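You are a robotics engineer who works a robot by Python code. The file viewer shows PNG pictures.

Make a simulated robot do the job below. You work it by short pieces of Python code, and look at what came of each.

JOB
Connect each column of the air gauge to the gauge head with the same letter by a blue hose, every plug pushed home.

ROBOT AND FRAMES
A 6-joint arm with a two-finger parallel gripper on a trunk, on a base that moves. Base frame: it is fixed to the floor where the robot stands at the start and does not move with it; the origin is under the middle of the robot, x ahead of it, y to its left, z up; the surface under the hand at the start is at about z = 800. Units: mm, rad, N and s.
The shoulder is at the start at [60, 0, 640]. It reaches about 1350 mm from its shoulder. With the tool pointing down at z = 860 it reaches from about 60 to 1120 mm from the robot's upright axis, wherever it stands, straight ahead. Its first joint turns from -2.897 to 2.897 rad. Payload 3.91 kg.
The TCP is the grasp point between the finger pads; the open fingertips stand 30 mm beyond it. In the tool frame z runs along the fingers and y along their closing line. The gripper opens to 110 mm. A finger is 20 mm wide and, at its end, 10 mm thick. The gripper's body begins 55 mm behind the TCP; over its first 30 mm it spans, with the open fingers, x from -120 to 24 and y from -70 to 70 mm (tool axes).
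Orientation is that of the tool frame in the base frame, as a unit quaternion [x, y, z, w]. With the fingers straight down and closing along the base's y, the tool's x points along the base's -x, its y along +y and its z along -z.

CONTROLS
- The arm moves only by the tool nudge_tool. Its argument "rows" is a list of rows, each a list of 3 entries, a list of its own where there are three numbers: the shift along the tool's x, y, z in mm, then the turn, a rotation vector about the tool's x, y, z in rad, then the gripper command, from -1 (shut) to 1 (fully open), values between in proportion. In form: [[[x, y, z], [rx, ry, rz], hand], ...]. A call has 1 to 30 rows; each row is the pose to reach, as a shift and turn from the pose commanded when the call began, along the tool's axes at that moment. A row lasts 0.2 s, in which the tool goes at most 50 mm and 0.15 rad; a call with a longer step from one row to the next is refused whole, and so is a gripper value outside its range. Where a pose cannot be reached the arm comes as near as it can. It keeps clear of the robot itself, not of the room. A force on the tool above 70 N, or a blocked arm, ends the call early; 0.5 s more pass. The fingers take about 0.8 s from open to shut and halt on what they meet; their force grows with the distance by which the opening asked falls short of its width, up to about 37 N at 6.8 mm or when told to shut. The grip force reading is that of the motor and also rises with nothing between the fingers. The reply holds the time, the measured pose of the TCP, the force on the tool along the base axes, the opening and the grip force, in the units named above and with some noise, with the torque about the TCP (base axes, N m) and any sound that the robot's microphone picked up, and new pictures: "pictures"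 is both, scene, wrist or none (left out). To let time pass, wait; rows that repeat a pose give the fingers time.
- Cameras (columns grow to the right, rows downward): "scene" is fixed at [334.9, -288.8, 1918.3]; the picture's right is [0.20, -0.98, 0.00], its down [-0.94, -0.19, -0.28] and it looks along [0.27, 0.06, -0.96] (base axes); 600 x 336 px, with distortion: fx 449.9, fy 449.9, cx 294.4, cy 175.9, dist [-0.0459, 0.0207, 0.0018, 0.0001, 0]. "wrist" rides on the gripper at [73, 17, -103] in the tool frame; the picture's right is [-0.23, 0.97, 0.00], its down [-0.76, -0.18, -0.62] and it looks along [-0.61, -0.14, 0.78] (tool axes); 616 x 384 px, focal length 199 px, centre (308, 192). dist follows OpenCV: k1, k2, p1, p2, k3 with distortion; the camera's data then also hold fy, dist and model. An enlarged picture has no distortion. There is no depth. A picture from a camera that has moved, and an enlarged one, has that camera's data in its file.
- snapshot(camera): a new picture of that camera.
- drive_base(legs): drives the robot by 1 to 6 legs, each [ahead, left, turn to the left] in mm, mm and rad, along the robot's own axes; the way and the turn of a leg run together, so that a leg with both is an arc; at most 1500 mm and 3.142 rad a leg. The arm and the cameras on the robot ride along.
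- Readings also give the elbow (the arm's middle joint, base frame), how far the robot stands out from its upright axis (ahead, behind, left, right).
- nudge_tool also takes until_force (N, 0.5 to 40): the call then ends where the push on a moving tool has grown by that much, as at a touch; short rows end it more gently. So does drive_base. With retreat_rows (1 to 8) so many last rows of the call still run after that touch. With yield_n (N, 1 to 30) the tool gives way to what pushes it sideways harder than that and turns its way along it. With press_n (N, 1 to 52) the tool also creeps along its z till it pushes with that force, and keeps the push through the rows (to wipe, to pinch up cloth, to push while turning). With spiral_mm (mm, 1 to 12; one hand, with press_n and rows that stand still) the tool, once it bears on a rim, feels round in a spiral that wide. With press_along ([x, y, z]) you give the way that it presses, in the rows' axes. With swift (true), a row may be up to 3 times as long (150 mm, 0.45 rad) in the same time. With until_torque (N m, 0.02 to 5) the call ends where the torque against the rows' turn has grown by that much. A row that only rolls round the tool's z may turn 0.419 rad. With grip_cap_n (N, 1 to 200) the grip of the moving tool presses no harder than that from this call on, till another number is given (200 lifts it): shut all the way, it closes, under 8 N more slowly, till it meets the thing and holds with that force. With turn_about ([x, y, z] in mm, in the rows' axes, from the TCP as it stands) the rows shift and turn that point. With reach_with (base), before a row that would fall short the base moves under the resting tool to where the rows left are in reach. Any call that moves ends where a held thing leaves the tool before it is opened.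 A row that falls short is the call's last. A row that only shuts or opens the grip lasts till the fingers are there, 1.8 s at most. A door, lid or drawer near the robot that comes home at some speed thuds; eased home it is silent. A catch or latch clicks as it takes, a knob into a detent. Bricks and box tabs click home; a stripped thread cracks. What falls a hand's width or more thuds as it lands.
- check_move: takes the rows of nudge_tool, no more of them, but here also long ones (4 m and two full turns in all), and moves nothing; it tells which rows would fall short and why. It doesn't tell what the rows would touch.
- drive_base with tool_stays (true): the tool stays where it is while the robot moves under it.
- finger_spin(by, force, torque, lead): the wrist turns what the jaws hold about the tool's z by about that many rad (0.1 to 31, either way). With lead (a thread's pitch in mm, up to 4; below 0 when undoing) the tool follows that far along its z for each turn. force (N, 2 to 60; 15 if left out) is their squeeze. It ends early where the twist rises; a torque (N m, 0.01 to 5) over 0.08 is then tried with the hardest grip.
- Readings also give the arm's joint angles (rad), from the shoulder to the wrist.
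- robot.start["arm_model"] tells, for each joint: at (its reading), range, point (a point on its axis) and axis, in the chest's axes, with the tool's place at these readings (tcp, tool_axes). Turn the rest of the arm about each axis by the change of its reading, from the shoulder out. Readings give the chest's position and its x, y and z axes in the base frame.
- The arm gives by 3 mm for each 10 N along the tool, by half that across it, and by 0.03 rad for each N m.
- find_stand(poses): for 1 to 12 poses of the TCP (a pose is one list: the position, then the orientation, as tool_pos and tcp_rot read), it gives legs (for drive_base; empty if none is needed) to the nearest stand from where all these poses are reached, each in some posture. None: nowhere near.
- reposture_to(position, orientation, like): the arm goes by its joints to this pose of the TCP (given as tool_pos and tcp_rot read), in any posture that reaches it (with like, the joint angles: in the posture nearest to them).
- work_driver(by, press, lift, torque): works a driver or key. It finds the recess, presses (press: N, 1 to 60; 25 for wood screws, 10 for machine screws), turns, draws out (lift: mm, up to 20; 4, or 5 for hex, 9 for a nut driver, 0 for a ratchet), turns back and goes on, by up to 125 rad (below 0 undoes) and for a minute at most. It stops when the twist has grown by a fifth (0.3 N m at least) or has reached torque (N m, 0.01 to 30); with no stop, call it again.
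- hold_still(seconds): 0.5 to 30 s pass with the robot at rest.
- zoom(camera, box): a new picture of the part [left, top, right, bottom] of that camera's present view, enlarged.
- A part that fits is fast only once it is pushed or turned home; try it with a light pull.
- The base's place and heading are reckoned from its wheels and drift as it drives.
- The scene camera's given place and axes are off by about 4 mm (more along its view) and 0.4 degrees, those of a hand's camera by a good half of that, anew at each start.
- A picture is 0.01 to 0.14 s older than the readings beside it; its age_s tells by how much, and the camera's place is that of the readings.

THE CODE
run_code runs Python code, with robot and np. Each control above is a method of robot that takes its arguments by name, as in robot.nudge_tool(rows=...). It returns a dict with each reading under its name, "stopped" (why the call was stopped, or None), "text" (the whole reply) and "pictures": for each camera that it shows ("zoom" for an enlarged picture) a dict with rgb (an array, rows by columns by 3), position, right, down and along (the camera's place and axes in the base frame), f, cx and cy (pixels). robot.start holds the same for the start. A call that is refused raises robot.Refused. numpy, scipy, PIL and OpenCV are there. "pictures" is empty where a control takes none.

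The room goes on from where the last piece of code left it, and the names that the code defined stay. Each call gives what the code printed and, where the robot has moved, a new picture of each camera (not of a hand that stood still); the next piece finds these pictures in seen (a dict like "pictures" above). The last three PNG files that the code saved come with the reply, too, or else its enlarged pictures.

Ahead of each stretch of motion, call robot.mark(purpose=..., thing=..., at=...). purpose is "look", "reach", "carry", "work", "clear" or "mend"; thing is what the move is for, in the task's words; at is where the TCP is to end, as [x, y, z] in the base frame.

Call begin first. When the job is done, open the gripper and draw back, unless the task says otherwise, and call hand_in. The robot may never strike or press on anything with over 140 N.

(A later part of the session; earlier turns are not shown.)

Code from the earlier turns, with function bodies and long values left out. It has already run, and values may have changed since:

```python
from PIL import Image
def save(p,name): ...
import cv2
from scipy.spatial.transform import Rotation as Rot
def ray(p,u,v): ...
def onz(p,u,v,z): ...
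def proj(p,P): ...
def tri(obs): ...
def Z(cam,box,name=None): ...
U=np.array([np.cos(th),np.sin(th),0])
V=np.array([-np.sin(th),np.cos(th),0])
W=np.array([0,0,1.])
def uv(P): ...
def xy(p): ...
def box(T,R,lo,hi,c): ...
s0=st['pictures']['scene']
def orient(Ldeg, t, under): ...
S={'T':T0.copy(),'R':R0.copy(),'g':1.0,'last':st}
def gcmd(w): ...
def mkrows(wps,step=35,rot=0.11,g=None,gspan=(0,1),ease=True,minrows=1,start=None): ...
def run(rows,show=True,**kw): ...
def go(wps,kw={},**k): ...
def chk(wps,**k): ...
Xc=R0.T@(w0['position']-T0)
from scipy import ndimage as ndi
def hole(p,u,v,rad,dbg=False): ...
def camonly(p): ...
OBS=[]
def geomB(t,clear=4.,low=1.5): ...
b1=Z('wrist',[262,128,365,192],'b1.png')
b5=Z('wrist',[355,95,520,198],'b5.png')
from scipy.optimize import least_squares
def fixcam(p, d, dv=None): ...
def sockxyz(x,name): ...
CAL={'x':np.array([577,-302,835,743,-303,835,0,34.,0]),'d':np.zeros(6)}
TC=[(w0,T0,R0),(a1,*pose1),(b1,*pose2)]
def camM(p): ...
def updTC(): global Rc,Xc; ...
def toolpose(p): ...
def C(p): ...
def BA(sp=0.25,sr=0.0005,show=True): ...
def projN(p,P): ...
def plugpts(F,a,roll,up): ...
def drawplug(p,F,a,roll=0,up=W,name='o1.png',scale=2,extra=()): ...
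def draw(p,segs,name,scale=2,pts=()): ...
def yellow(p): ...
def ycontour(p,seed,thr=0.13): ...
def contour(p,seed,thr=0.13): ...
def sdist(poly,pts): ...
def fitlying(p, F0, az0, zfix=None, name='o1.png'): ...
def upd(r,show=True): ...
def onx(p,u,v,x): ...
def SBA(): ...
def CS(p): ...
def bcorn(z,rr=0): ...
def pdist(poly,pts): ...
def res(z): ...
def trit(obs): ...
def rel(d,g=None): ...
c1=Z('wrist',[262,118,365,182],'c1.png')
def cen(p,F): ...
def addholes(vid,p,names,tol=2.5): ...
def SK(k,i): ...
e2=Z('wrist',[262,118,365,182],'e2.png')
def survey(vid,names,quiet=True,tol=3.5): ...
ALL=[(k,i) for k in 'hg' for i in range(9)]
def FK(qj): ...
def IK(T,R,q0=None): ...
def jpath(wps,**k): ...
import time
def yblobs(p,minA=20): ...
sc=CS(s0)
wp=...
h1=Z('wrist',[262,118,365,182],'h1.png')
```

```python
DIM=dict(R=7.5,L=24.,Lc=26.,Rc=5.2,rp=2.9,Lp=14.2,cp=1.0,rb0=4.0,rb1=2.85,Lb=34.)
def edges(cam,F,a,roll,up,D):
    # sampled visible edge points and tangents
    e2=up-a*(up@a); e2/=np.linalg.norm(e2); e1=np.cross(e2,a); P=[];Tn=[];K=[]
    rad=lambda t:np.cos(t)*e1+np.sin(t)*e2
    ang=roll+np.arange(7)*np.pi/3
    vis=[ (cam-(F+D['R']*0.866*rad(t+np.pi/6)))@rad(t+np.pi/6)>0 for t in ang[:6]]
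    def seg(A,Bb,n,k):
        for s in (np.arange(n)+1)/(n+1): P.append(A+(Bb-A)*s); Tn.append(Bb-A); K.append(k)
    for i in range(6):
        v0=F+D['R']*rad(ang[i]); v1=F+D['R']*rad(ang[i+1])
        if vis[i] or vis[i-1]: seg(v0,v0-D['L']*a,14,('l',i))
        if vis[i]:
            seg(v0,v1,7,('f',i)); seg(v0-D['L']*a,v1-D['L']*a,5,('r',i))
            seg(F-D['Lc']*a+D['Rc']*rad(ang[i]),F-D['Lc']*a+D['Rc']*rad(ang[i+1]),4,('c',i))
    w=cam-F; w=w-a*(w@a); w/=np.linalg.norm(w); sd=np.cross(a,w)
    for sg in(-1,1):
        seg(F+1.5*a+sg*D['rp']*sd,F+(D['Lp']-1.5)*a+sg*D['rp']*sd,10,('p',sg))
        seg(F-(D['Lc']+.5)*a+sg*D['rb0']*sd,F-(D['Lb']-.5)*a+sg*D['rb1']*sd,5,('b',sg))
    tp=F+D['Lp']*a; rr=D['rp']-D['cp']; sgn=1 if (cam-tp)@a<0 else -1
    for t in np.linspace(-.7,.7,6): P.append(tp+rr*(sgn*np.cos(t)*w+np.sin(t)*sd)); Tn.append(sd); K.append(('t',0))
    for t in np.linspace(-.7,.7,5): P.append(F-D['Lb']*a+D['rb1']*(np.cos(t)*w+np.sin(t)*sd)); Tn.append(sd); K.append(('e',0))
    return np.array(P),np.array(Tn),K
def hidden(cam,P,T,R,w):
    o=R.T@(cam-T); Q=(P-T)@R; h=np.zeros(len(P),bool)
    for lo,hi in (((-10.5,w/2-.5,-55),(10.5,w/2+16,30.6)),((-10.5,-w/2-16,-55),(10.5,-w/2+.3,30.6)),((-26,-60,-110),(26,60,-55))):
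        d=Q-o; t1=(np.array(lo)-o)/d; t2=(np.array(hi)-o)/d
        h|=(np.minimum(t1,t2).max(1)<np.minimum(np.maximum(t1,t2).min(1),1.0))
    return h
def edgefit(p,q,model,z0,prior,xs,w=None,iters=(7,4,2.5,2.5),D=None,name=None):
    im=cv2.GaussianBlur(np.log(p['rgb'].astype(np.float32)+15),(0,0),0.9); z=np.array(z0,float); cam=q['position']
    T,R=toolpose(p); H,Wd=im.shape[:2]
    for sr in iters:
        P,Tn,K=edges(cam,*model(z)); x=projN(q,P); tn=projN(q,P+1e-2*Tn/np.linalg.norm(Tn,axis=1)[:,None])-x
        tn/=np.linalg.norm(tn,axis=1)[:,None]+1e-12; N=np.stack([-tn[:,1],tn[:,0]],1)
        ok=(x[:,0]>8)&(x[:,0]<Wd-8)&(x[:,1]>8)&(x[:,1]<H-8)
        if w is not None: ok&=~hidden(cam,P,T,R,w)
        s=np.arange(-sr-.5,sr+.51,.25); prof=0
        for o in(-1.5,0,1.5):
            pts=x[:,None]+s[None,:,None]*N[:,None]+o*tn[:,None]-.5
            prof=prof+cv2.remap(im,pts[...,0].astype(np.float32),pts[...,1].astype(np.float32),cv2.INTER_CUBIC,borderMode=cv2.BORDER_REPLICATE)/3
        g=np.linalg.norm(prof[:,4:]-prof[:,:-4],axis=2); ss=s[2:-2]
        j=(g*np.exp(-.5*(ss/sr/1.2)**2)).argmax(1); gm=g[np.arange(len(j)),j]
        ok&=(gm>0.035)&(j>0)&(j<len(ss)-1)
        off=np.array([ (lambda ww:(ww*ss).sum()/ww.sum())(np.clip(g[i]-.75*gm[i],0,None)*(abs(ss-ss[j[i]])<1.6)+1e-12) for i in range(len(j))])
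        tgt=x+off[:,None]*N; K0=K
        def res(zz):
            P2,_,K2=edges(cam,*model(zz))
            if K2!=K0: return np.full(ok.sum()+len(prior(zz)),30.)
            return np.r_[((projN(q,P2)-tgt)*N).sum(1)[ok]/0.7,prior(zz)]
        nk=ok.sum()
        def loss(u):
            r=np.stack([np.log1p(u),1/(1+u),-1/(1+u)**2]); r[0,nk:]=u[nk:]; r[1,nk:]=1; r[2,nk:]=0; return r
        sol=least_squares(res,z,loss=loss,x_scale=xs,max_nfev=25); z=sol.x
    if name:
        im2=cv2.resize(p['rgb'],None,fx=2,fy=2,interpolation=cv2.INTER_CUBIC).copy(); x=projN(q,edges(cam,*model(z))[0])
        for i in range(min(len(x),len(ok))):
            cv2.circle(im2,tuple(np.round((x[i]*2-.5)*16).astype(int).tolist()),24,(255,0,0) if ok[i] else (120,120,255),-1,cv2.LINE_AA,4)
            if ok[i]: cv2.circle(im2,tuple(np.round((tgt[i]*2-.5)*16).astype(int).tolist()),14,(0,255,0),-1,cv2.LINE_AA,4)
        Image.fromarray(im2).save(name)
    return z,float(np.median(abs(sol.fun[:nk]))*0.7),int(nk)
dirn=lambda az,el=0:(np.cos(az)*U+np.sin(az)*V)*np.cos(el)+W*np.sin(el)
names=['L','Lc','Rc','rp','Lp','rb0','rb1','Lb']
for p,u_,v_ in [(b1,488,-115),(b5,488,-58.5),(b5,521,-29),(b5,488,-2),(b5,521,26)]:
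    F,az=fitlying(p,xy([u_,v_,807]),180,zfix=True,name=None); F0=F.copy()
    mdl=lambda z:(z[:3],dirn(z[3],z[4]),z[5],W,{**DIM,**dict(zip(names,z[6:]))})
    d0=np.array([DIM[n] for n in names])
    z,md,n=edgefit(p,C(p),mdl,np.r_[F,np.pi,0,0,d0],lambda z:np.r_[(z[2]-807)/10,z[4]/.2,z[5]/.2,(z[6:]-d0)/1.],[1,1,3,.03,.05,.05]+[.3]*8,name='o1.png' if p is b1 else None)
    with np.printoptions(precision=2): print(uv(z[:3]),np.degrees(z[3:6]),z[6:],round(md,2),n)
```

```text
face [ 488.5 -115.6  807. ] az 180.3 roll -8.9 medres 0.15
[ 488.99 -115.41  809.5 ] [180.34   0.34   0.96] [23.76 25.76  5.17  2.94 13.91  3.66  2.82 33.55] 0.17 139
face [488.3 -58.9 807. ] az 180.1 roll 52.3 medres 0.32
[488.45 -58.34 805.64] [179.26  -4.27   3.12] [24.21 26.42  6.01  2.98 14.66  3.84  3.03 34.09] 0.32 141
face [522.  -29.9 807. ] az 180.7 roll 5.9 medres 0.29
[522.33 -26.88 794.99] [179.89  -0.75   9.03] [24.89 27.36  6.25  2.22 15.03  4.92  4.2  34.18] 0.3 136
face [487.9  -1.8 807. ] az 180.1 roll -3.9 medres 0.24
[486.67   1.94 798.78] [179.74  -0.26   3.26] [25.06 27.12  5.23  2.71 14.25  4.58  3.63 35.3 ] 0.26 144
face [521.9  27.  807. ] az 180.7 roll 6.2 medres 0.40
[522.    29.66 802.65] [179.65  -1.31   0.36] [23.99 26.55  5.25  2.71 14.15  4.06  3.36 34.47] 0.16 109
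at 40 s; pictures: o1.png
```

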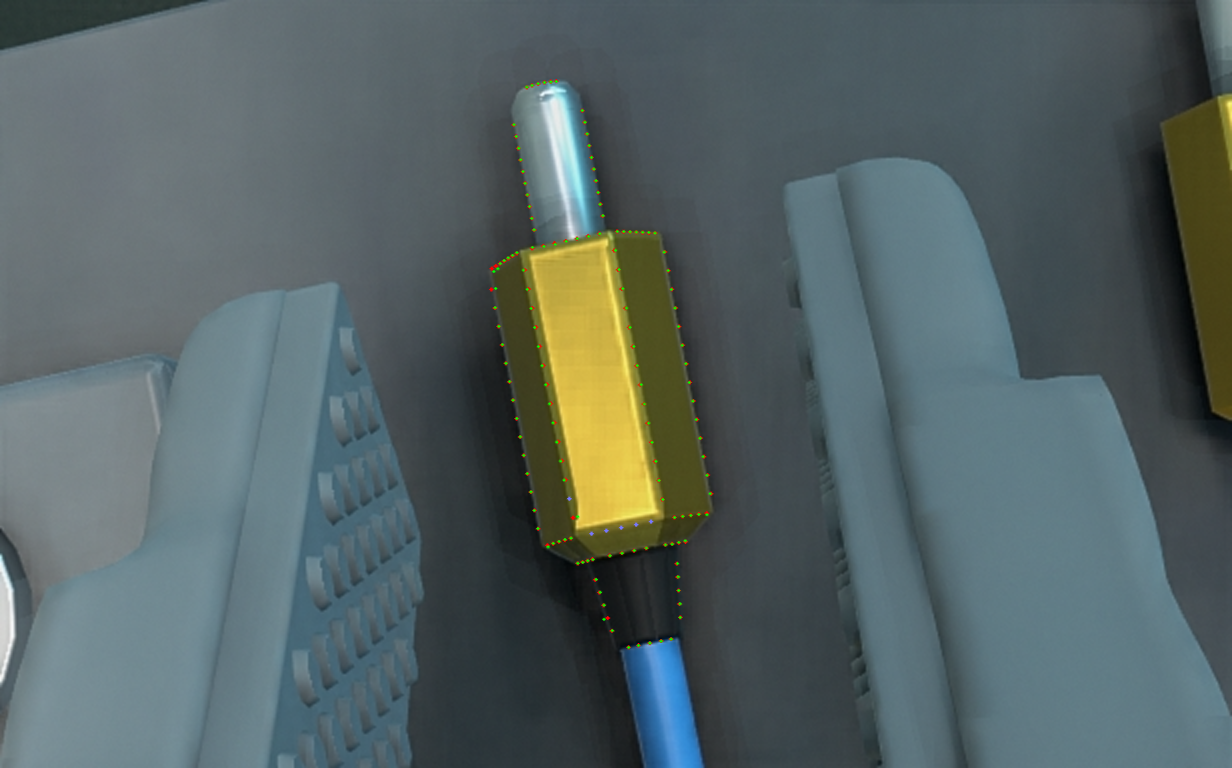

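```python
DIM.update(R=7.55,L=24.,Lc=26.,Rc=5.22,rp=2.97,Lp=14.05,rb0=3.72,rb1=2.85,Lb=33.9)
def inhand(p,F0,t0,roll0=0,name='o1.png',w=13.3,sy=1.0):
    T,R=toolpose(p); q=C(p)
    def mdl(z):
        a=np.array([np.cos(z[3])*np.cos(z[4]),np.sin(z[4]),np.sin(z[3])*np.cos(z[4])])
        return T+R@z[:3],R@a,z[5],R@np.array([np.sin(z[3]),0,-np.cos(z[3])]),DIM
    z0=np.r_[F0,np.radians(t0),0,np.radians(roll0)]
    z,md,n=edgefit(p,q,mdl,z0,lambda z:np.r_[z[1]/sy,(z[3]-z0[3])/.15,z[4]/.05,(z[5]-z0[5])/.5],[1,.3,1,.05,.02,.05],w=w,name=name)
    a=np.array([np.cos(z[3])*np.cos(z[4]),np.sin(z[4]),np.sin(z[3])*np.cos(z[4])]); t=np.radians(t0)
    tip=z[:3]+14*a
    with np.printoptions(precision=2): print('F',z[:3],'pitch/yaw/roll',np.degrees(z[3:]),'a,n(F)',np.array([z[0]*np.cos(t)+z[2]*np.sin(t),z[0]*np.sin(t)-z[2]*np.cos(t)]),'tip',tip,'res',round(md,2),n)
    return z[:3],a,z
h3=Z('wrist',[252,117,368,189],'h3.png')
for p in (c1,e2,h1): inhand(p,[8.7,0,39.8],35,name=None)
Fh,ah,zh=inhand(h3,[8.7,0,39.8],35)
```

```text
F [ 9.22  0.58 39.41] pitch/yaw/roll [34.63  0.06 -3.52] a,n(F) [ 30.16 -27.  ] tip [20.74  0.59 47.37] res 0.23 94
F [ 9.    0.52 39.92] pitch/yaw/roll [34.02 -0.14  0.61] a,n(F) [ 30.27 -27.54] tip [20.6   0.48 47.75] res 0.27 94
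F [ 9.47  0.59 39.52] pitch/yaw/roll [33.2  -0.09  0.6 ] a,n(F) [ 30.43 -26.94] tip [21.19  0.57 47.18] res 0.29 89
F [ 9.5   0.59 39.46] pitch/yaw/roll [33.11  0.01  0.75] a,n(F) [ 30.42 -26.88] tip [21.23  0.6  47.11] res 0.33 104
at 40 s; pictures: h3.png, o1.png
```

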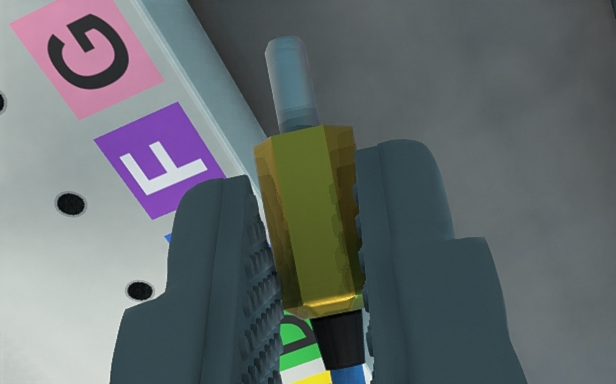

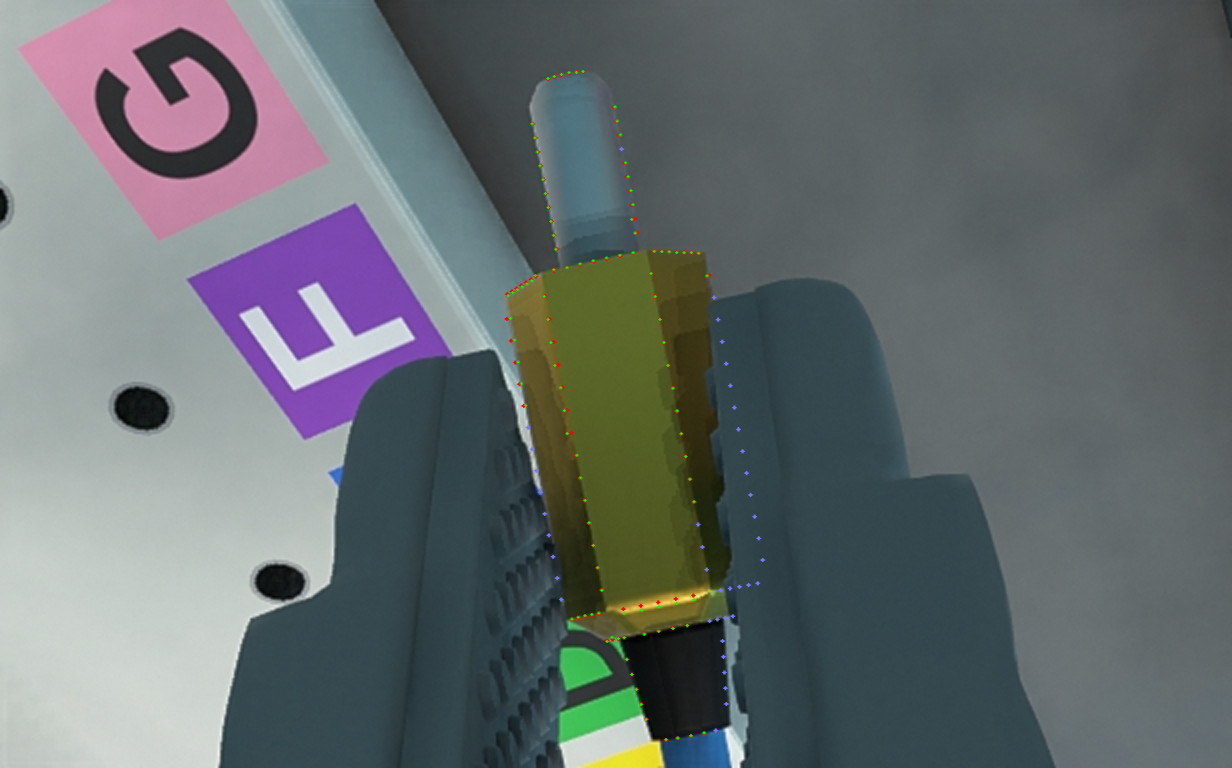

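```python
def upright(Ldeg,a):
    t=np.degrees(np.arctan2(a[2],a[0])); R=orient(Ldeg,90-t,True); v=R@a
    ax=np.cross(v,-W); return Rot.from_rotvec(ax).as_matrix()@R
def over(P,Ldeg,F,a,h):
    R=upright(Ldeg,a); return P+W*(h+14)-R@F,R
Th,Rh=over(SK('g',8),150,Fh,ah,10); print(uv(Th))
wp=[(xy([665,-392,945]),orient(200,35,True)),(Th+xy([-12,8,18]),orient(156,54,True)),(Th,Rh)]
jpath(wp,step=18,rot=0.12); chk(wp,step=18,rot=0.12)
r=go(wp,step=18,rot=0.12,kw=dict(pictures='both'))
f2=Z('scene',[300,130,450,260],'f2.png')
h3=Z('wrist',[252,105,380,185],'h3.png')
```

```text
[ 716.5 -427.2  888. ]
n 19 min [ 0.8   0.08  1.49  0.18  0.1  -1.98] max [ 0.92  0.23  1.95  0.77  1.48 -0.75] maxstep [0.02 0.02 0.04 0.05 0.13 0.08]
every row is in reach
t 44.5 uv [ 717.5 -427.   886. ] (rd [0.1 1.7 1.3] ) F [-0.6 -0.   0. ] w 13.3 gf 37.4 J [0.799, 0.113, 0.0, 1.957, 0.737, 0.105, -0.773] stop None
  rows 19 err [ 1.   0.3 -2. ] mrad [ 5.2 -2.8 -2.3]
at 45 s; pictures: scene, wrist, f2.png, h3.png
```

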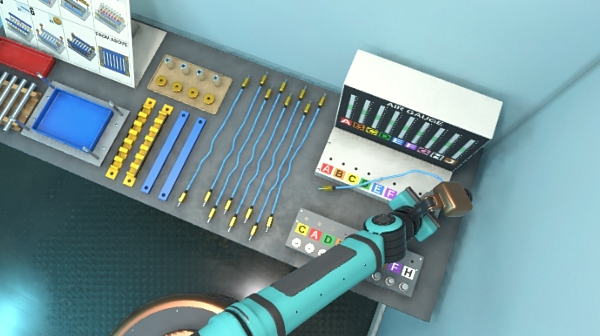

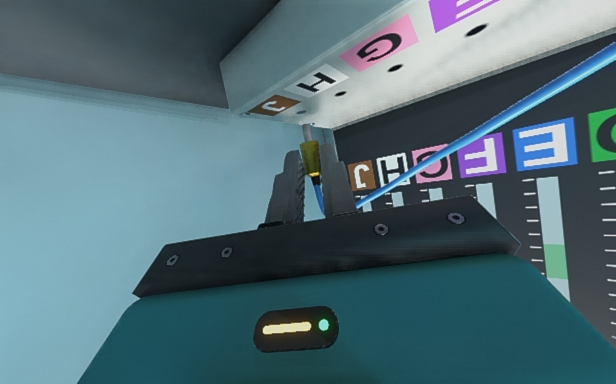

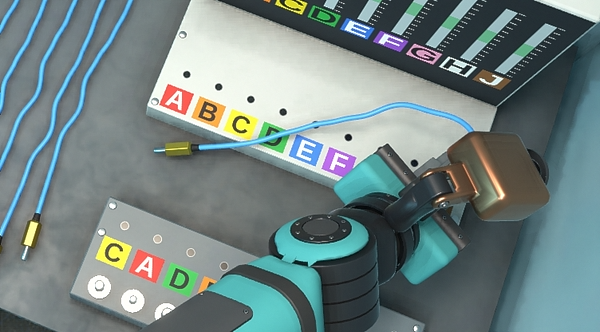

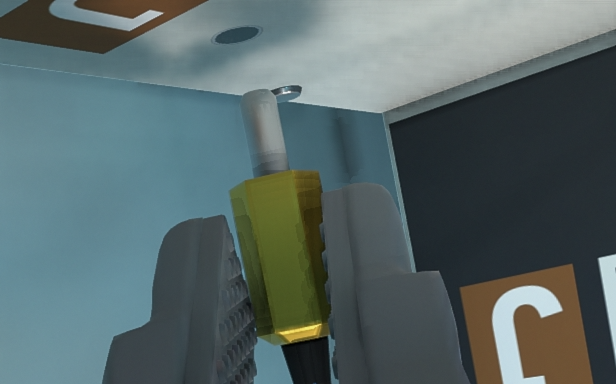

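```python
def hole2(p,q,P,r0=3.45):
    # edge fit of the dark disc: returns image centre of the best-fitting projected circle
    g=cv2.GaussianBlur(np.log(cv2.cvtColor(p['rgb'],cv2.COLOR_RGB2GRAY).astype(np.float32)+10),(0,0),0.8)
    t=np.arange(48)*np.pi/24; cs=np.stack([np.cos(t),np.sin(t),0*t],1)
    def samp(x): return cv2.remap(g,(x[...,0]-.5).astype(np.float32),(x[...,1]-.5).astype(np.float32),cv2.INTER_LINEAR,borderMode=cv2.BORDER_REPLICATE)
    c0=proj(q,P); ring=projN(q,P+r0*cs)-c0; rmax=np.linalg.norm(ring,axis=1).max(); rmin=np.linalg.norm(ring,axis=1).min()
    if not(rmax+3<c0[0]<g.shape[1]-rmax-3 and rmin*2<c0[1]<g.shape[0]-rmin*2): return None
    sr=max(6,rmax*0.9); o=np.arange(-sr,sr+.1,1.); O=np.stack(np.meshgrid(o,o),-1).reshape(-1,1,2)
    sc=samp(c0+O+ring[None]*1.17)-samp(c0+O+ring[None]*0.7); sc=np.percentile(sc,25,axis=1); k=sc.argmax(); c=c0+O[k,0]
    if sc[k]<0.1: return None
    tn=np.roll(ring,-1,0)-np.roll(ring,1,0); N=np.stack([tn[:,1],-tn[:,0]],1); N/=np.linalg.norm(N,axis=1)[:,None]; N*=np.sign((N*ring).sum(1))[:,None]; s_=1.
    for it in range(3):
        s=np.arange(-3,3.01,.25); pr=samp(c+s_*ring[:,None]+s[None,:,None]*N[:,None]); gr=pr[:,4:]-pr[:,:-4]; ss=s[2:-2]
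        wv=np.clip(gr-.6*gr.max(1,keepdims=True),0,None)+1e-9; off=(wv*ss).sum(1)/wv.sum(1)
        A=np.c_[N,(ring*N).sum(1)]; wt=np.ones(48)
        for _ in range(4): x=np.linalg.lstsq(A*wt[:,None],off*wt,rcond=None)[0]; e=off-A@x; wt=1/np.sqrt(1+(e/.3)**2)
        c=c+x[:2]; s_+=x[2]
    return c,s_,float(np.median(abs(e))),float(sc[k])
def addholes(vid,p,names,tol=2.5):
    q=C(p); cam=camonly(p); n=0
    for nm in names:
        P=sockxyz(CAL['x'],nm)
        h=hole2(p,q,P)
        if h is None: print(nm,'none'); continue
        e=uv(onz(q,*h[0],P[2])-P); ok=0.88<h[1]<1.1 and h[2]<0.3
        print(nm,'off',e[:2],'size %.2f res %.2f sc %.2f'%h[1:],'ok' if ok else 'REJ')
        if ok: OBS.append((vid,cam,nm,h[0][0],h[0][1])); n+=1
    return n
print(survey(9,ALL,quiet=False)); BA(sp=0.8,sr=0.001)
h3=Z('wrist',[252,117,368,189],'h3.png')
Fh,ah,zh=inhand(h3,Fh,33)
def offset(vid,nm,F,a):
    T,R=toolpose(S['w']); q=C(S['w']); dv=CAL['dv'].get(vid,np.zeros(6)); Rd=Rot.from_rotvec(dv[3:]).as_matrix()
    tip=q['position']+dv[:3]+Rd@(T+R@(F+14*a)-q['position']); av=Rd@R@a
    e=tip-sockxyz(CAL['x'],nm)
    with np.printoptions(precision=2): print('tip-socket uv',uv(e),'in L,y',np.array([e@np.cross(R[:,1],-W),e@R[:,1]]),'axis',uv(av)*57.3)
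    return e,av
e,av=offset(9,('g',8),Fh,ah)
```

```text
('g', 5) off [-3.5 -0.8] size 0.99 res 0.46 sc 1.84 REJ
('g', 6) off [-3.7  0.2] size 1.00 res 0.21 sc 1.74 ok
('g', 7) off [-3.6  1.1] size 1.00 res 0.13 sc 1.70 ok
('g', 8) off [-3.5  2.1] size 1.03 res 0.18 sc 0.43 ok
3
x,d [ 575.53 -305.69  834.54  740.73 -305.06  834.59    3.26   34.04    2.55   -3.02   -0.16   -0.02    0.86    0.1     0.5     0.92]
sd  [0.34 0.36 0.49 0.41 0.36 0.53 0.9  0.04 0.98 0.24 0.26 0.41 0.85 0.75 0.73 0.21]
rms px 0.186118069328485 fing [ 0.04 -0.74  0.11 -0.29 -0.28 -0.25  0.15 -0.83]
4 [-0.41 -0.79  0.12 -0.13  0.76  1.13]
5 [-1.38 -0.27 -0.52 -0.7   0.92  0.32]
6 [-0.78 -0.49  0.82 -0.2  -1.17 -0.55]
7 [ 0.31 -0.24 -0.11  0.02 -0.14 -0.52]
8 [ 0.07  0.43 -0.22  1.37 -0.49 -1.28]
9 [ 0.46  0.42  1.15  0.18 -0.27 -0.02]
F [ 9.17 -0.18 39.51] pitch/yaw/roll [32.8  -0.05  0.81] a,n(F) [ 29.21 -28.14] tip [20.94 -0.2  47.09] res 0.36 100
tip-socket uv [1.06 0.76 9.31] in L,y [-0.54  1.24] axis [ -0.13   0.42 -57.3 ]
at 45 s; pictures: h3.png, o1.png
```

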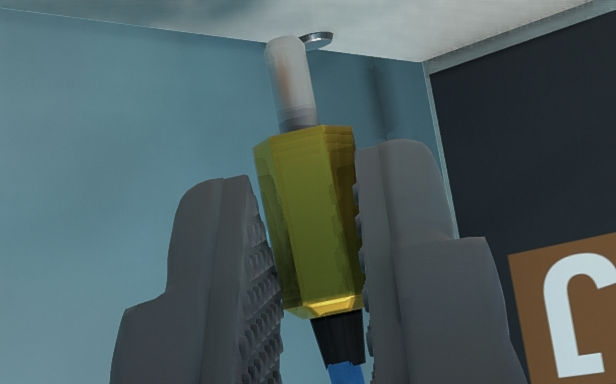

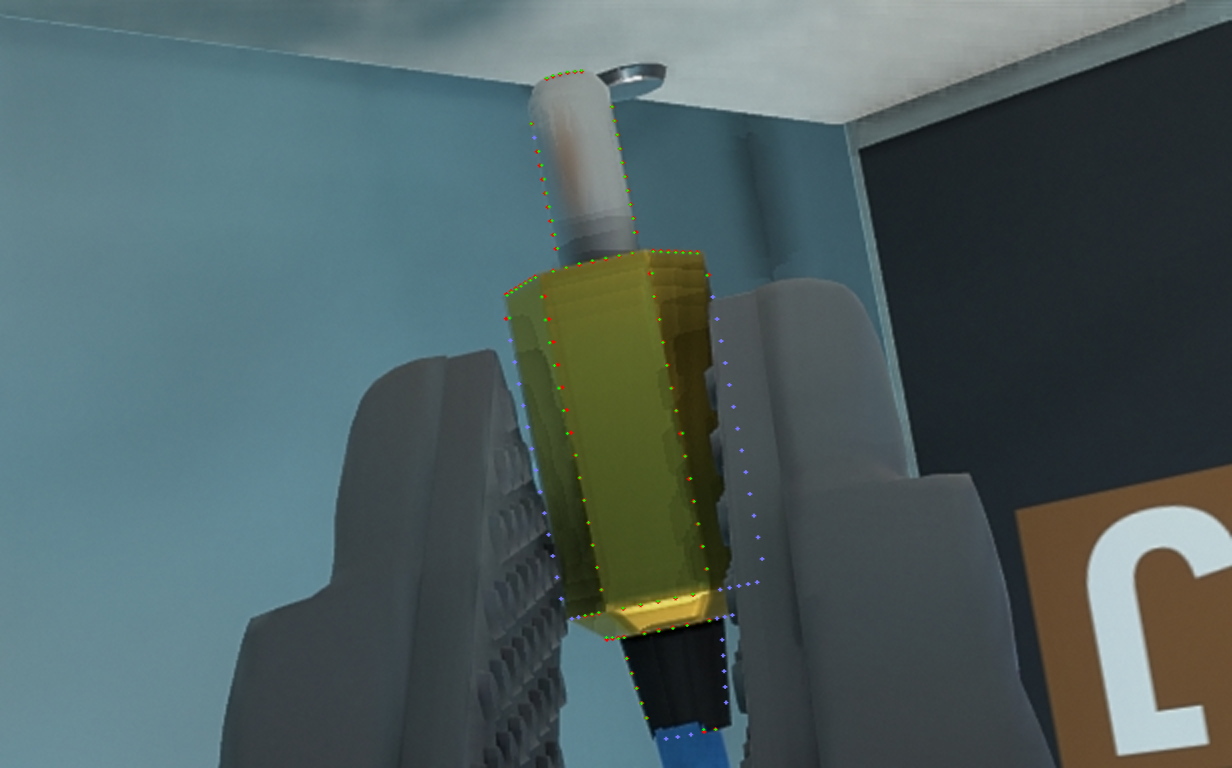

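```python
robot.mark(purpose='work',thing='push the plug into the socket of column J',at=(S['T']-e-W*14).tolist())
lat=-np.array([e[0],e[1],0])
rows=[rel(lat-W*2),rel(lat-W*5)]+[rel(lat-W*d) for d in np.arange(7,e[2]+7,2.)]
Tpre=S['T'].copy()
r=run(rows,until_force=7,pictures='wrist'); print(r['text']); print('moved',uv(S['T']-Tpre))
h3=Z('wrist',[252,112,368,184],'h3.png')
```

```text
t 46.4 uv [ 717.9 -426.9  873.2] (rd [-1.3  0.5  0.7] ) F [0.  0.5 3.1] w 13.3 gf 37.3 J [0.801, 0.122, 0.0, 1.972, 0.951, 0.087, -0.99] stop None
t: 46.4
tool_pos: [620.6, -556.9, 873.9]
tcp_rot: [0.311, 0.822, -0.167, 0.447]
wrist_force: [0.1, 0.5, 3.1]
wrist_torque: [-0.03, -0.07, 0.01]
grip_width: 13.3
grasp_force: 37.3
joint angles: [0.801, 0.122, 0.0, 1.972, 0.951, 0.087, -0.99]
elbow: [144.1, -86.7, 1223.5]
joints allow a turn about the tool's z of: [4.189, -2.094]
robot x, y, heading: [-1.0, -0.5, 0.002]
stands out: [654.0, 305.0, 305.0, 616.0]
chest position: [61.6, -1.2, 639.4]
chest axes: [[1.0, 0.0, -0.0026], [0.0, 1.0, 0.0018], [0.0026, -0.0018, 1.0]]
moved [  0.4   0.1 -12.8]
at 46 s; pictures: scene, wrist, h3.png
```

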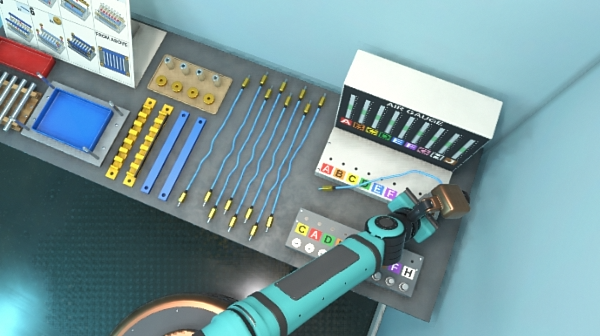

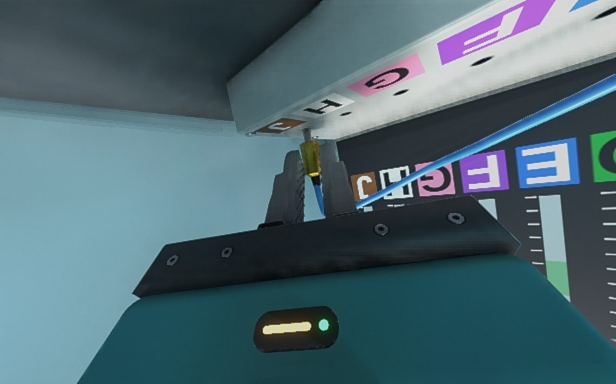

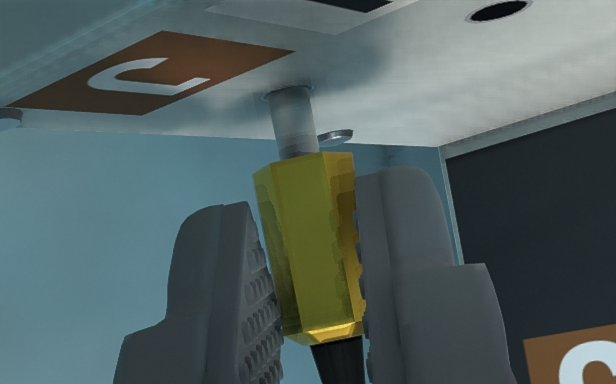

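```python
Tpre=S['T'].copy()
rows=[rel(-W*d) for d in np.arange(2,17,2.)]
r=run(rows,until_force=18,pictures='wrist'); print(r['text']); print('moved',uv(S['T']-Tpre))
h3=Z('wrist',[252,117,368,189],'h3.png')
Fh2,ah2,zh=inhand(h3,Fh,33,name=None)
```

```text
t 48.6 uv [ 717.3 -426.5  862.7] (rd [-2.1  0.6  1.4] ) F [-0.8  0.  11.8] w 13.3 gf 36.4 J [0.801, 0.131, 0.0, 1.988, 1.3, 0.072, -1.34] stop None
t: 48.6
tool_pos: [619.4, -556.2, 864.1]
tcp_rot: [0.311, 0.82, -0.169, 0.45]
wrist_force: [-0.8, 0.2, 11.8]
wrist_torque: [-0.3, -0.22, -0.02]
grip_width: 13.3
grasp_force: 36.4
joint angles: [0.801, 0.131, 0.0, 1.988, 1.3, 0.072, -1.34]
elbow: [144.4, -89.4, 1221.0]
joints allow a turn about the tool's z of: [4.538, -1.92]
robot x, y, heading: [-1.0, -0.5, 0.002]
stands out: [654.0, 305.0, 305.0, 615.0]
chest position: [61.2, -0.9, 639.5]
chest axes: [[1.0, 0.0, -0.002], [0.0, 1.0, 0.0013], [0.002, -0.0013, 1.0]]
heard: snap
moved [ -0.6   0.4 -10.5]
F [ 9.11 -0.25 39.49] pitch/yaw/roll [33.18 -0.27  0.27] a,n(F) [ 29.15 -28.16] tip [20.82 -0.32 47.16] res 0.23 83
at 49 s; pictures: scene, wrist, h3.png
```

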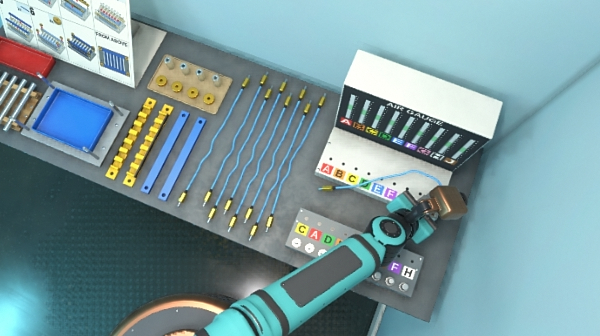

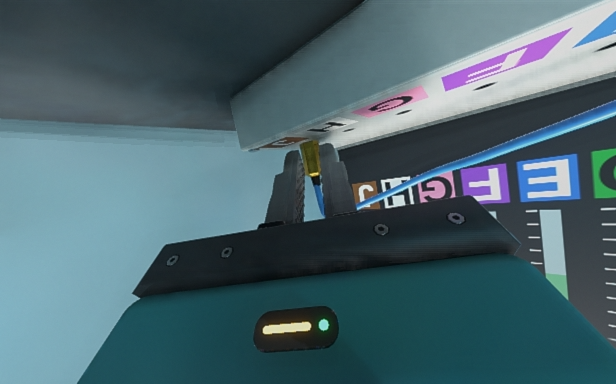

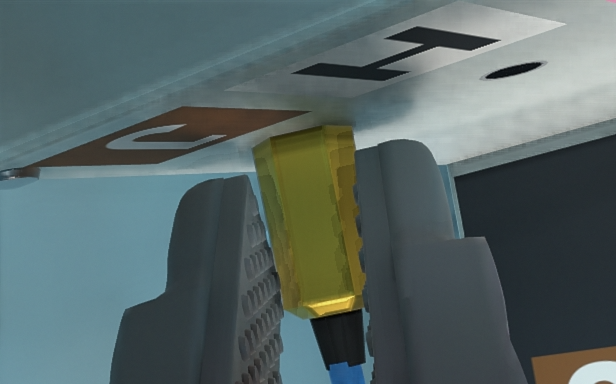

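```python
Tpre=S['T'].copy()
r=run([rel(W*2),rel(W*3.8),rel(W*3.8)],pictures='wrist'); print(r['text'][-200:]); print('moved',uv(S['T']-Tpre))
h3=Z('wrist',[252,117,368,189],'h3.png')
k1=Z('scene',[305,170,350,205],'k1.png')
```

```text
t 49.4 uv [ 716.6 -426.7  863.6] (rd [-1.2  0.7  0.6] ) F [-0.5 -0.4  6.3] w 13.3 gf 36.9 J [0.801, 0.131, 0.0, 1.986, 1.236, 0.073, -1.274] stop None
.92]
robot x, y, heading: [-1.0, -0.5, 0.002]
stands out: [654.0, 305.0, 305.0, 615.0]
chest position: [61.4, -1.1, 639.4]
chest axes: [[1.0, 0.0, -0.0024], [0.0, 1.0, 0.0016], [0.0024, -0.0016, 1.0]]
moved [-0.8 -0.2  0.9]
at 49 s; pictures: scene, wrist, h3.png, k1.png
```

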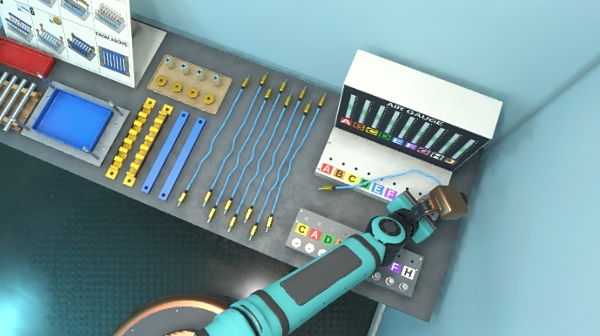

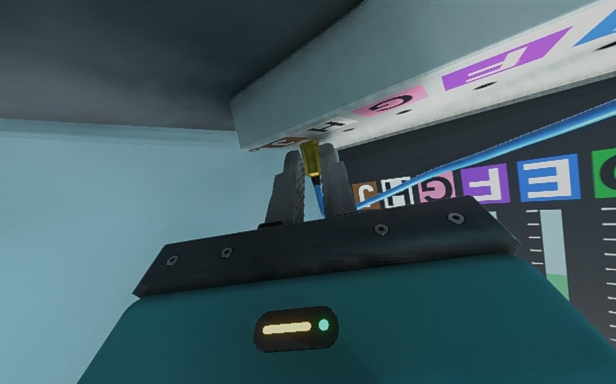

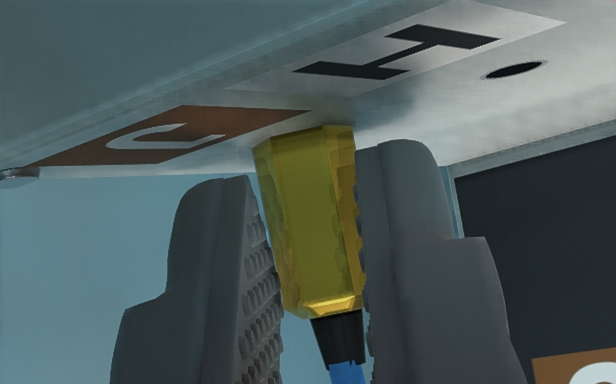

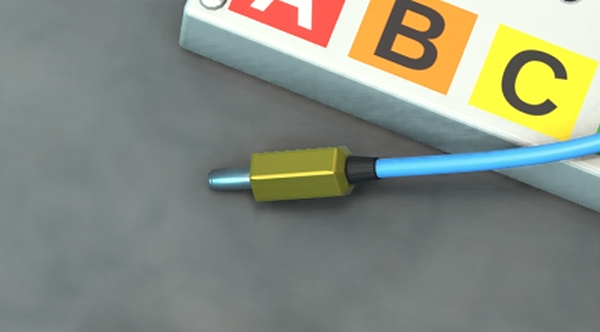

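```python
Tpre=S['T'].copy()
r=run([rel(W*3.5),rel(W*6.5),rel(W*6.5)],pictures='wrist'); print(r['text'][-60:]); print('moved',uv(S['T']-Tpre))
h3=Z('wrist',[252,117,368,189],'h3.png')
# free plug from the scene camera
def fitscene(p,F0,az0,el0=0,roll0=0,name='o1.png',zt=807.5):
    q=CS(p); c=contour(p,proj(q,F0-12*dirn(np.radians(az0))))
    F0=onz(q,*c.mean(0),zt)+12.5*dirn(np.radians(az0)); best=None
    for r0 in (0,0.5):
        s=least_squares(lambda z:np.r_[sdist(projN(q,plugpts(np.r_[z[:2],zt],dirn(z[2]),z[3],W)['hex']),c)],np.r_[F0[:2],np.radians(az0),r0],loss='cauchy',x_scale=[1,1,.03,.1])
        if best is None or s.cost<best.cost: best=s
    z=best.x; F=np.r_[z[:2],zt]; print('face',uv(F),'az %.1f roll %.1f'%(np.degrees(z[2]),np.degrees(z[3])),'res %.2f'%np.median(abs(best.fun)))
    if name: drawplug(q,F,dirn(z[2]),z[3],name=name)
    return F,np.degrees(z[2])
SBA()
Ff,azf=fitscene(k1,xy([665,-180,807]),115)
print('wall',uv(onz(CS(k1),183,47,803)),uv(onz(CS(k1),598,208,803)),uv(onz(CS(k1),188,12,834.6)))
```

```text
t 50.3 uv [ 717.3 -426.7  864.8] (rd [-1.7  0.3 -0.2] ) F [-1.8  2.1 -2. ] w 13.3 gf 37.0 J [0.803, 0.131, 0.0, 1.981, 1.072, 0.084, -1.112] stop None
1, -0.0029], [-0.0001, 1.0, 0.0019], [0.0029, -0.0019, 1.0]]
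moved [0.8 0.  1.2]
scene [-0.9  1.6 -2.6 -8.7 -0.8 -1.2] 0.22107713720840413
face [ 667.  -177.   807.5] az 116.9 roll 19.7 res 0.22
wall [ 695.  -145.7  803. ] [ 696.1 -265.8  803. ] [ 695.6 -145.4  834.6]
at 50 s; pictures: scene, wrist, h3.png, o1.png
```

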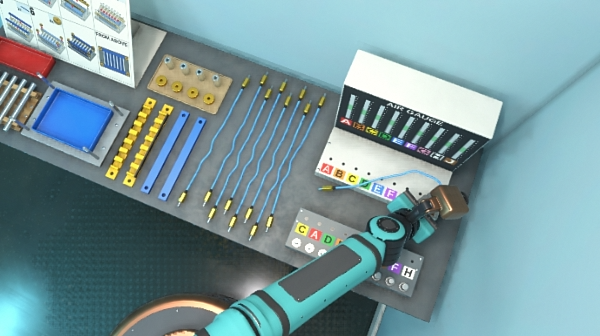

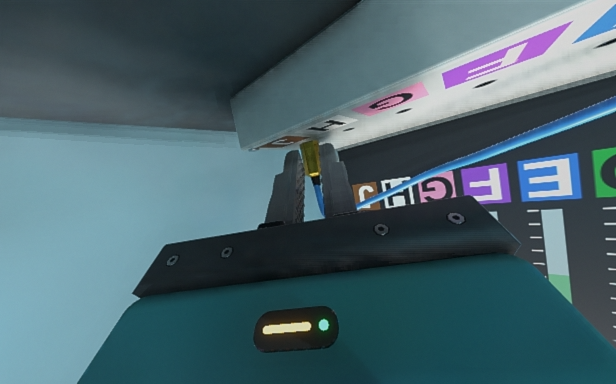

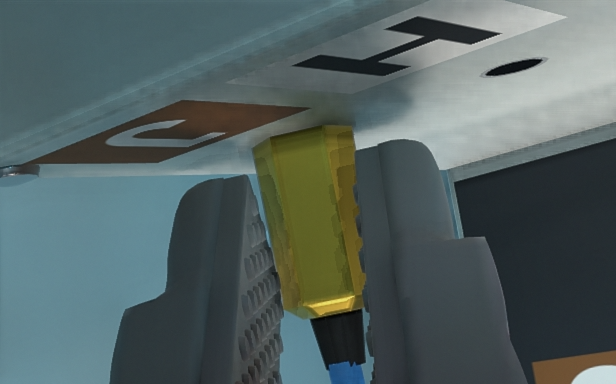

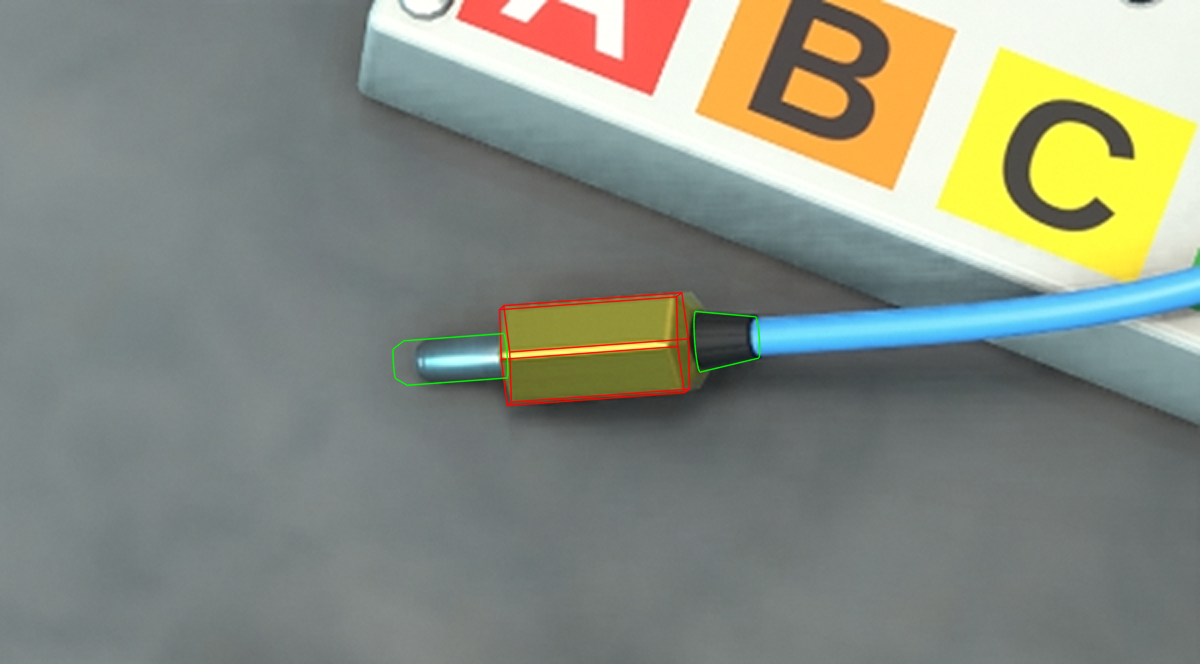

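```python
def fitfree(p,q,F0,az0,el0,roll0,sz,name='o1.png',w=None,iters=(7,4,2.5,2.5)):
    mdl=lambda z:(z[:3],dirn(z[3],z[4]),z[5],W,DIM)
    z0=np.r_[F0,np.radians([az0,el0,roll0])]
    z,md,n=edgefit(p,q,mdl,z0,lambda z:np.r_[(z[2]-z0[2])/sz,(z[4]-z0[4])/.3,(z[5]-z0[5])/.5],[1,1,3,.03,.05,.05],name=name,w=w,iters=iters)
    print('face',uv(z[:3]),'az/el/roll',np.degrees(z[3:]),'res %.2f'%md,n); return z
zf=fitfree(k1,CS(k1),Ff+xy([-0.5,1,2]),117,-18,20,0.5)
robot.mark(purpose='clear',thing='plug in column J',at=(S['T']-S['R'][:,2]*40).tolist())
T,R=S['T'].copy(),S['R'].copy()
r=run([rel(-W*1.5,gcmd(26)),rel(-W*1.5,gcmd(26))])
Rg2=orient(-63,8,False); H2=zf[:3]+xy([6,-12,75])
robot.mark(purpose='reach',thing='free plug of the hose of column J',at=(H2-W*50).tolist())
wp=[(T-R[:,2]*35+W*5,R),(xy([660,-320,930]),orient(135,25,True)),(H2,Rg2)]
jpath(wp,step=25)
r=go(wp,step=25,g=gcmd(19),gspan=(.5,1),kw=dict(pictures='both'))
k2=Z('wrist',[252,100,368,172],'k2.png')
k3=Z('scene',[300,130,460,260],'k3.png')
```

```text
face [ 666.5 -177.9  809. ] az/el/roll [118.4 -16.7  16.5] res 1.22 99
t 50.9 uv [ 718.6 -428.   866. ] (rd [-1.3  0.8 -1.5] ) F [-0.7  0.1 -0.2] w 26.4 gf 0.0 J [0.801, 0.131, 0.0, 1.979, 1.089, 0.079, -1.133] stop None
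n 15 min [ 0.54  0.02  1.75 -0.19  0.09 -1.01] max [0.81 0.15 2.   0.97 1.35 0.73] maxstep [0.03 0.03 0.04 0.42 0.17 0.43]
t 54.6 uv [ 671.1 -188.9  884.8] (rd [-0.9  0.5  0.3] ) F [ 0.5 -0.   0.5] w 19.5 gf 0.1 J [0.543, 0.136, 0.0, 1.758, 0.098, 1.342, 0.726] stop None
  rows 15 err [-1.4  1.1  0.8] mrad [-2.2 -5.8 -1.8]
at 55 s; pictures: scene, wrist, o1.png, k2.png, k3.png
```

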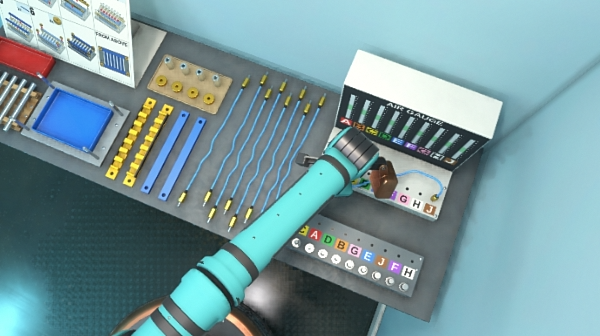

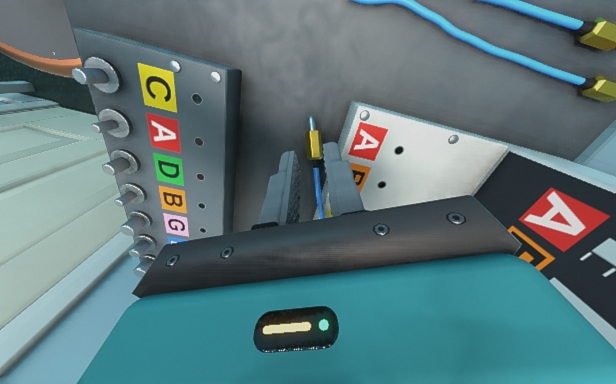

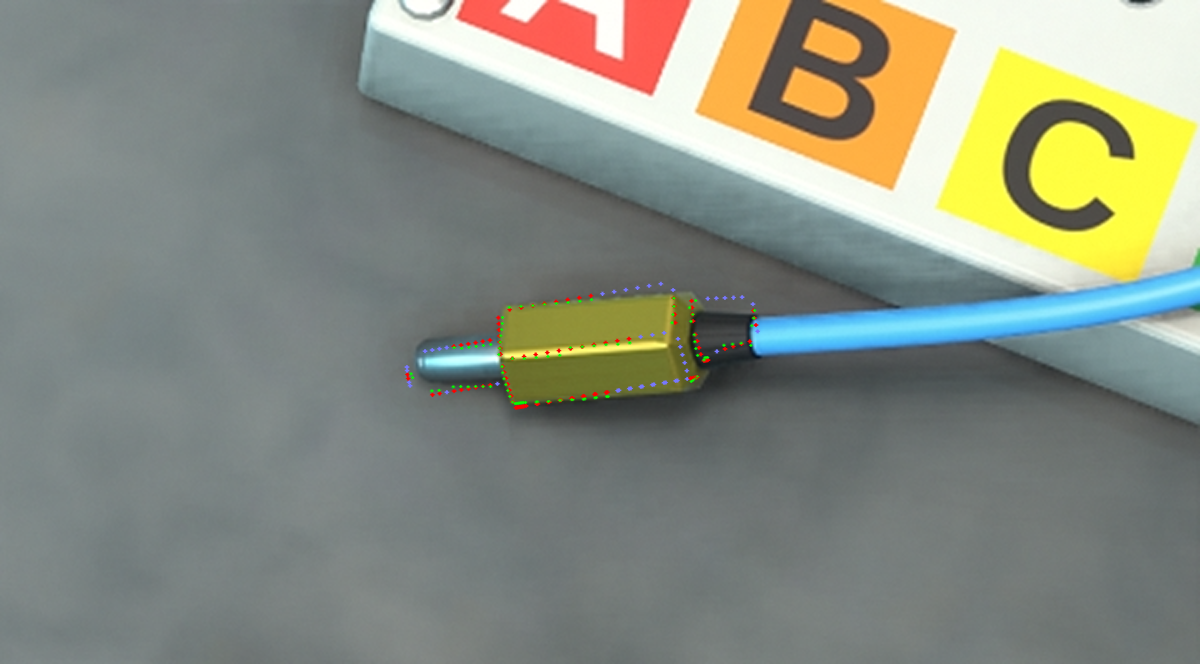

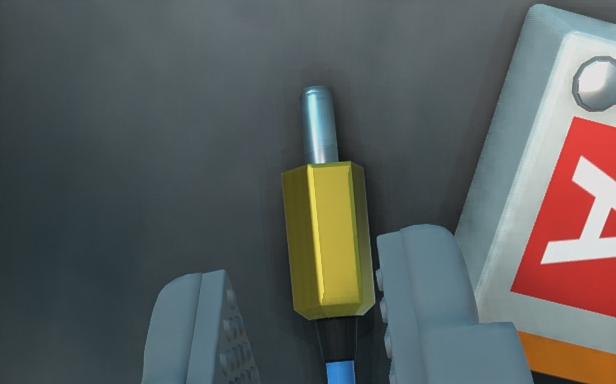

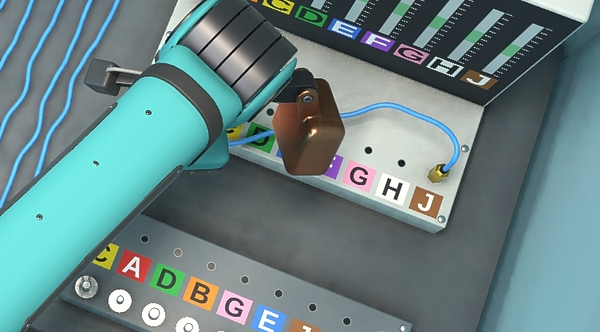

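```python
def silfit(p,q,Fc,az0,el0,zc=None):
    # hex silhouette fit; Fc rough hex centre; returns candidates [F,az,el,roll]
    c=contour(p,proj(q,Fc)); out=[]
    for el in el0:
        for r0 in (-0.35,0,0.35):
            zf=803+max(6.5,3+14*np.sin(np.radians(-el))) if zc is None else zc
            a=dirn(np.radians(az0),np.radians(el)); F0=onz(q,*c.mean(0),zf-12.5*a[2])+12.5*a
            s=least_squares(lambda z:np.r_[sdist(projN(q,plugpts(z[:3],dirn(z[3],z[4]),z[5],W)['hex']),c),(z[2]-zf)*3,(z[4]-np.radians(el))*100],np.r_[F0,np.radians([az0,el]),r0],loss='cauchy',x_scale=[1,1,3,.03,.05,.1],max_nfev=20)
            out.append(s.x)
    return out
def score(p,q,z,w=None):
    im=cv2.GaussianBlur(np.log(p['rgb'].astype(np.float32)+15),(0,0),0.9)
    P,Tn,K=edges(q['position'],z[:3],dirn(z[3],z[4]),z[5],W,DIM); x=projN(q,P); tn=projN(q,P+1e-2*Tn/np.linalg.norm(Tn,axis=1)[:,None])-x
    tn/=np.linalg.norm(tn,axis=1)[:,None]+1e-12; N=np.stack([-tn[:,1],tn[:,0]],1)
    f=lambda y:cv2.remap(im,(y[None,:,0]-.5).astype(np.float32),(y[None,:,1]-.5).astype(np.float32),cv2.INTER_LINEAR,borderMode=cv2.BORDER_REPLICATE)[0]
    g=np.minimum(np.linalg.norm(f(x+.8*N)-f(x-.8*N),axis=1),0.4)
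    if w is not None: g=g[~hidden(q['position'],P,*toolpose(p),w)]
    return float(np.sqrt(g).mean())
def findplug(p,q,Fc,az0,els=(0,-12,-22,-32),w=None,name='o1.png',sz=2.0,zc=None):
    mdl=lambda z:(z[:3],dirn(z[3],z[4]),z[5],W,DIM); best=[]
    for z0 in silfit(p,q,Fc,az0,els,zc):
        try: z,md,n=edgefit(p,q,mdl,z0,lambda z:np.r_[(z[2]-z0[2])/sz,(z[4]-z0[4])/.3,(z[5]-z0[5])/.5],[1,1,3,.03,.05,.05],w=w,iters=(6,4,2.5))
        except Exception as ex: continue
        best.append((score(p,q,z,w),md,z))
    best.sort(key=lambda b:-b[0]); z0=best[0][2]
    z,md,n=edgefit(p,q,mdl,z0,lambda z:np.r_[(z[2]-z0[2])/sz,(z[4]-z0[4])/.3,(z[5]-z0[5])/.5],[1,1,3,.03,.05,.05],w=w,iters=(2.5,2.5),name=name)
    for b in best[:3]: print('  cand %.3f %.2f'%b[:2],uv(b[2][:3]),np.degrees(b[2][3:]))
    print('face',uv(z[:3]),'az/el/roll',np.degrees(z[3:]),'res %.2f'%md,n); return z
t0=time.time()
print(survey(10,[('h',0),('h',1),('h',2),('h',3),('g',0),('g',1)],quiet=False)); BA(sp=0.8,sr=0.001)
zs=findplug(k1,CS(k1),xy([672,-188,811]),116,name='o2.png',sz=0.5)
zf=findplug(k2,C(k2),xy([672,-188,811]),116,w=19.5)
print('wall',uv(onz(C(k2),566,33,834.6)),uv(onz(C(k2),480,310,834.6)),uv(onz(C(k2),531,10,803)),uv(onz(C(k2),457,228,803)),time.time()-t0)
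```

```text
('h', 0) off [-0.2  1.5] size 1.03 res 0.21 sc 0.86 ok
('h', 1) off [-0.2  1.5] size 1.03 res 0.21 sc 0.80 ok
('h', 2) off [-0.1  1.5] size 1.02 res 0.20 sc 0.98 ok
('h', 3) off [-0.1  1.5] size 1.01 res 0.19 sc 1.15 ok
('g', 0) off [0.1 1.5] size 1.01 res 0.22 sc 1.57 ok
('g', 1) off [0.1 1.4] size 1.01 res 0.21 sc 1.39 ok
6
x,d [ 575.61 -305.5   834.66  740.8  -304.92  834.79    3.15   34.04    2.34   -2.91   -0.17    0.02    0.28   -0.26    0.65    0.91]
sd  [0.32 0.34 0.48 0.38 0.35 0.5  0.87 0.04 0.91 0.23 0.25 0.4  0.7  0.69 0.71 0.21]
rms px 0.1845501639954854 fing [-0.11 -0.96 -0.04 -0.53 -0.33 -0.39  0.08 -0.93]
5 [-1.4  -0.05 -0.54 -0.67  0.92  0.42]
6 [-0.79 -0.29  0.86 -0.09 -1.31 -0.47]
7 [ 0.38 -0.23 -0.06 -0.01 -0.18 -0.45]
8 [ 0.14  0.49 -0.06  1.05 -0.43 -1.09]
9 [ 0.45  0.56  1.27  0.22 -0.3  -0.01]
10 [-0.07 -1.22 -0.15 -0.67  0.4  -0.27]
  cand 0.493 0.36 [ 666.8 -178.6  811.1] [110.9 -23.8 -46.2]
  cand 0.492 0.34 [ 667.2 -178.5  809.4] [110.9 -23.5  13.9]
  cand 0.442 0.49 [ 665.8 -176.6  811. ] [115.7  -5.6  16.5]
face [ 666.8 -178.6  811. ] az/el/roll [110.9 -23.8 -46.2] res 0.35 144
  cand 0.522 0.27 [ 667.8 -176.9  808.1] [110.5 -24.1  12. ]
  cand 0.522 0.28 [ 667.8 -176.9  808. ] [110.5 -24.1  12. ]
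  cand 0.522 0.28 [ 667.8 -176.9  808. ] [110.5 -24.1 -48. ]
face [ 667.8 -176.9  808. ] az/el/roll [110.6 -24.1  12. ] res 0.28 135
wall [ 695.  -143.2  834.6] [ 696.8 -185.8  834.6] [ 695.4 -143.7  803. ] [ 695.1 -182.2  803. ] 21.187413215637207
at 55 s; pictures: o2.png, o1.png
```

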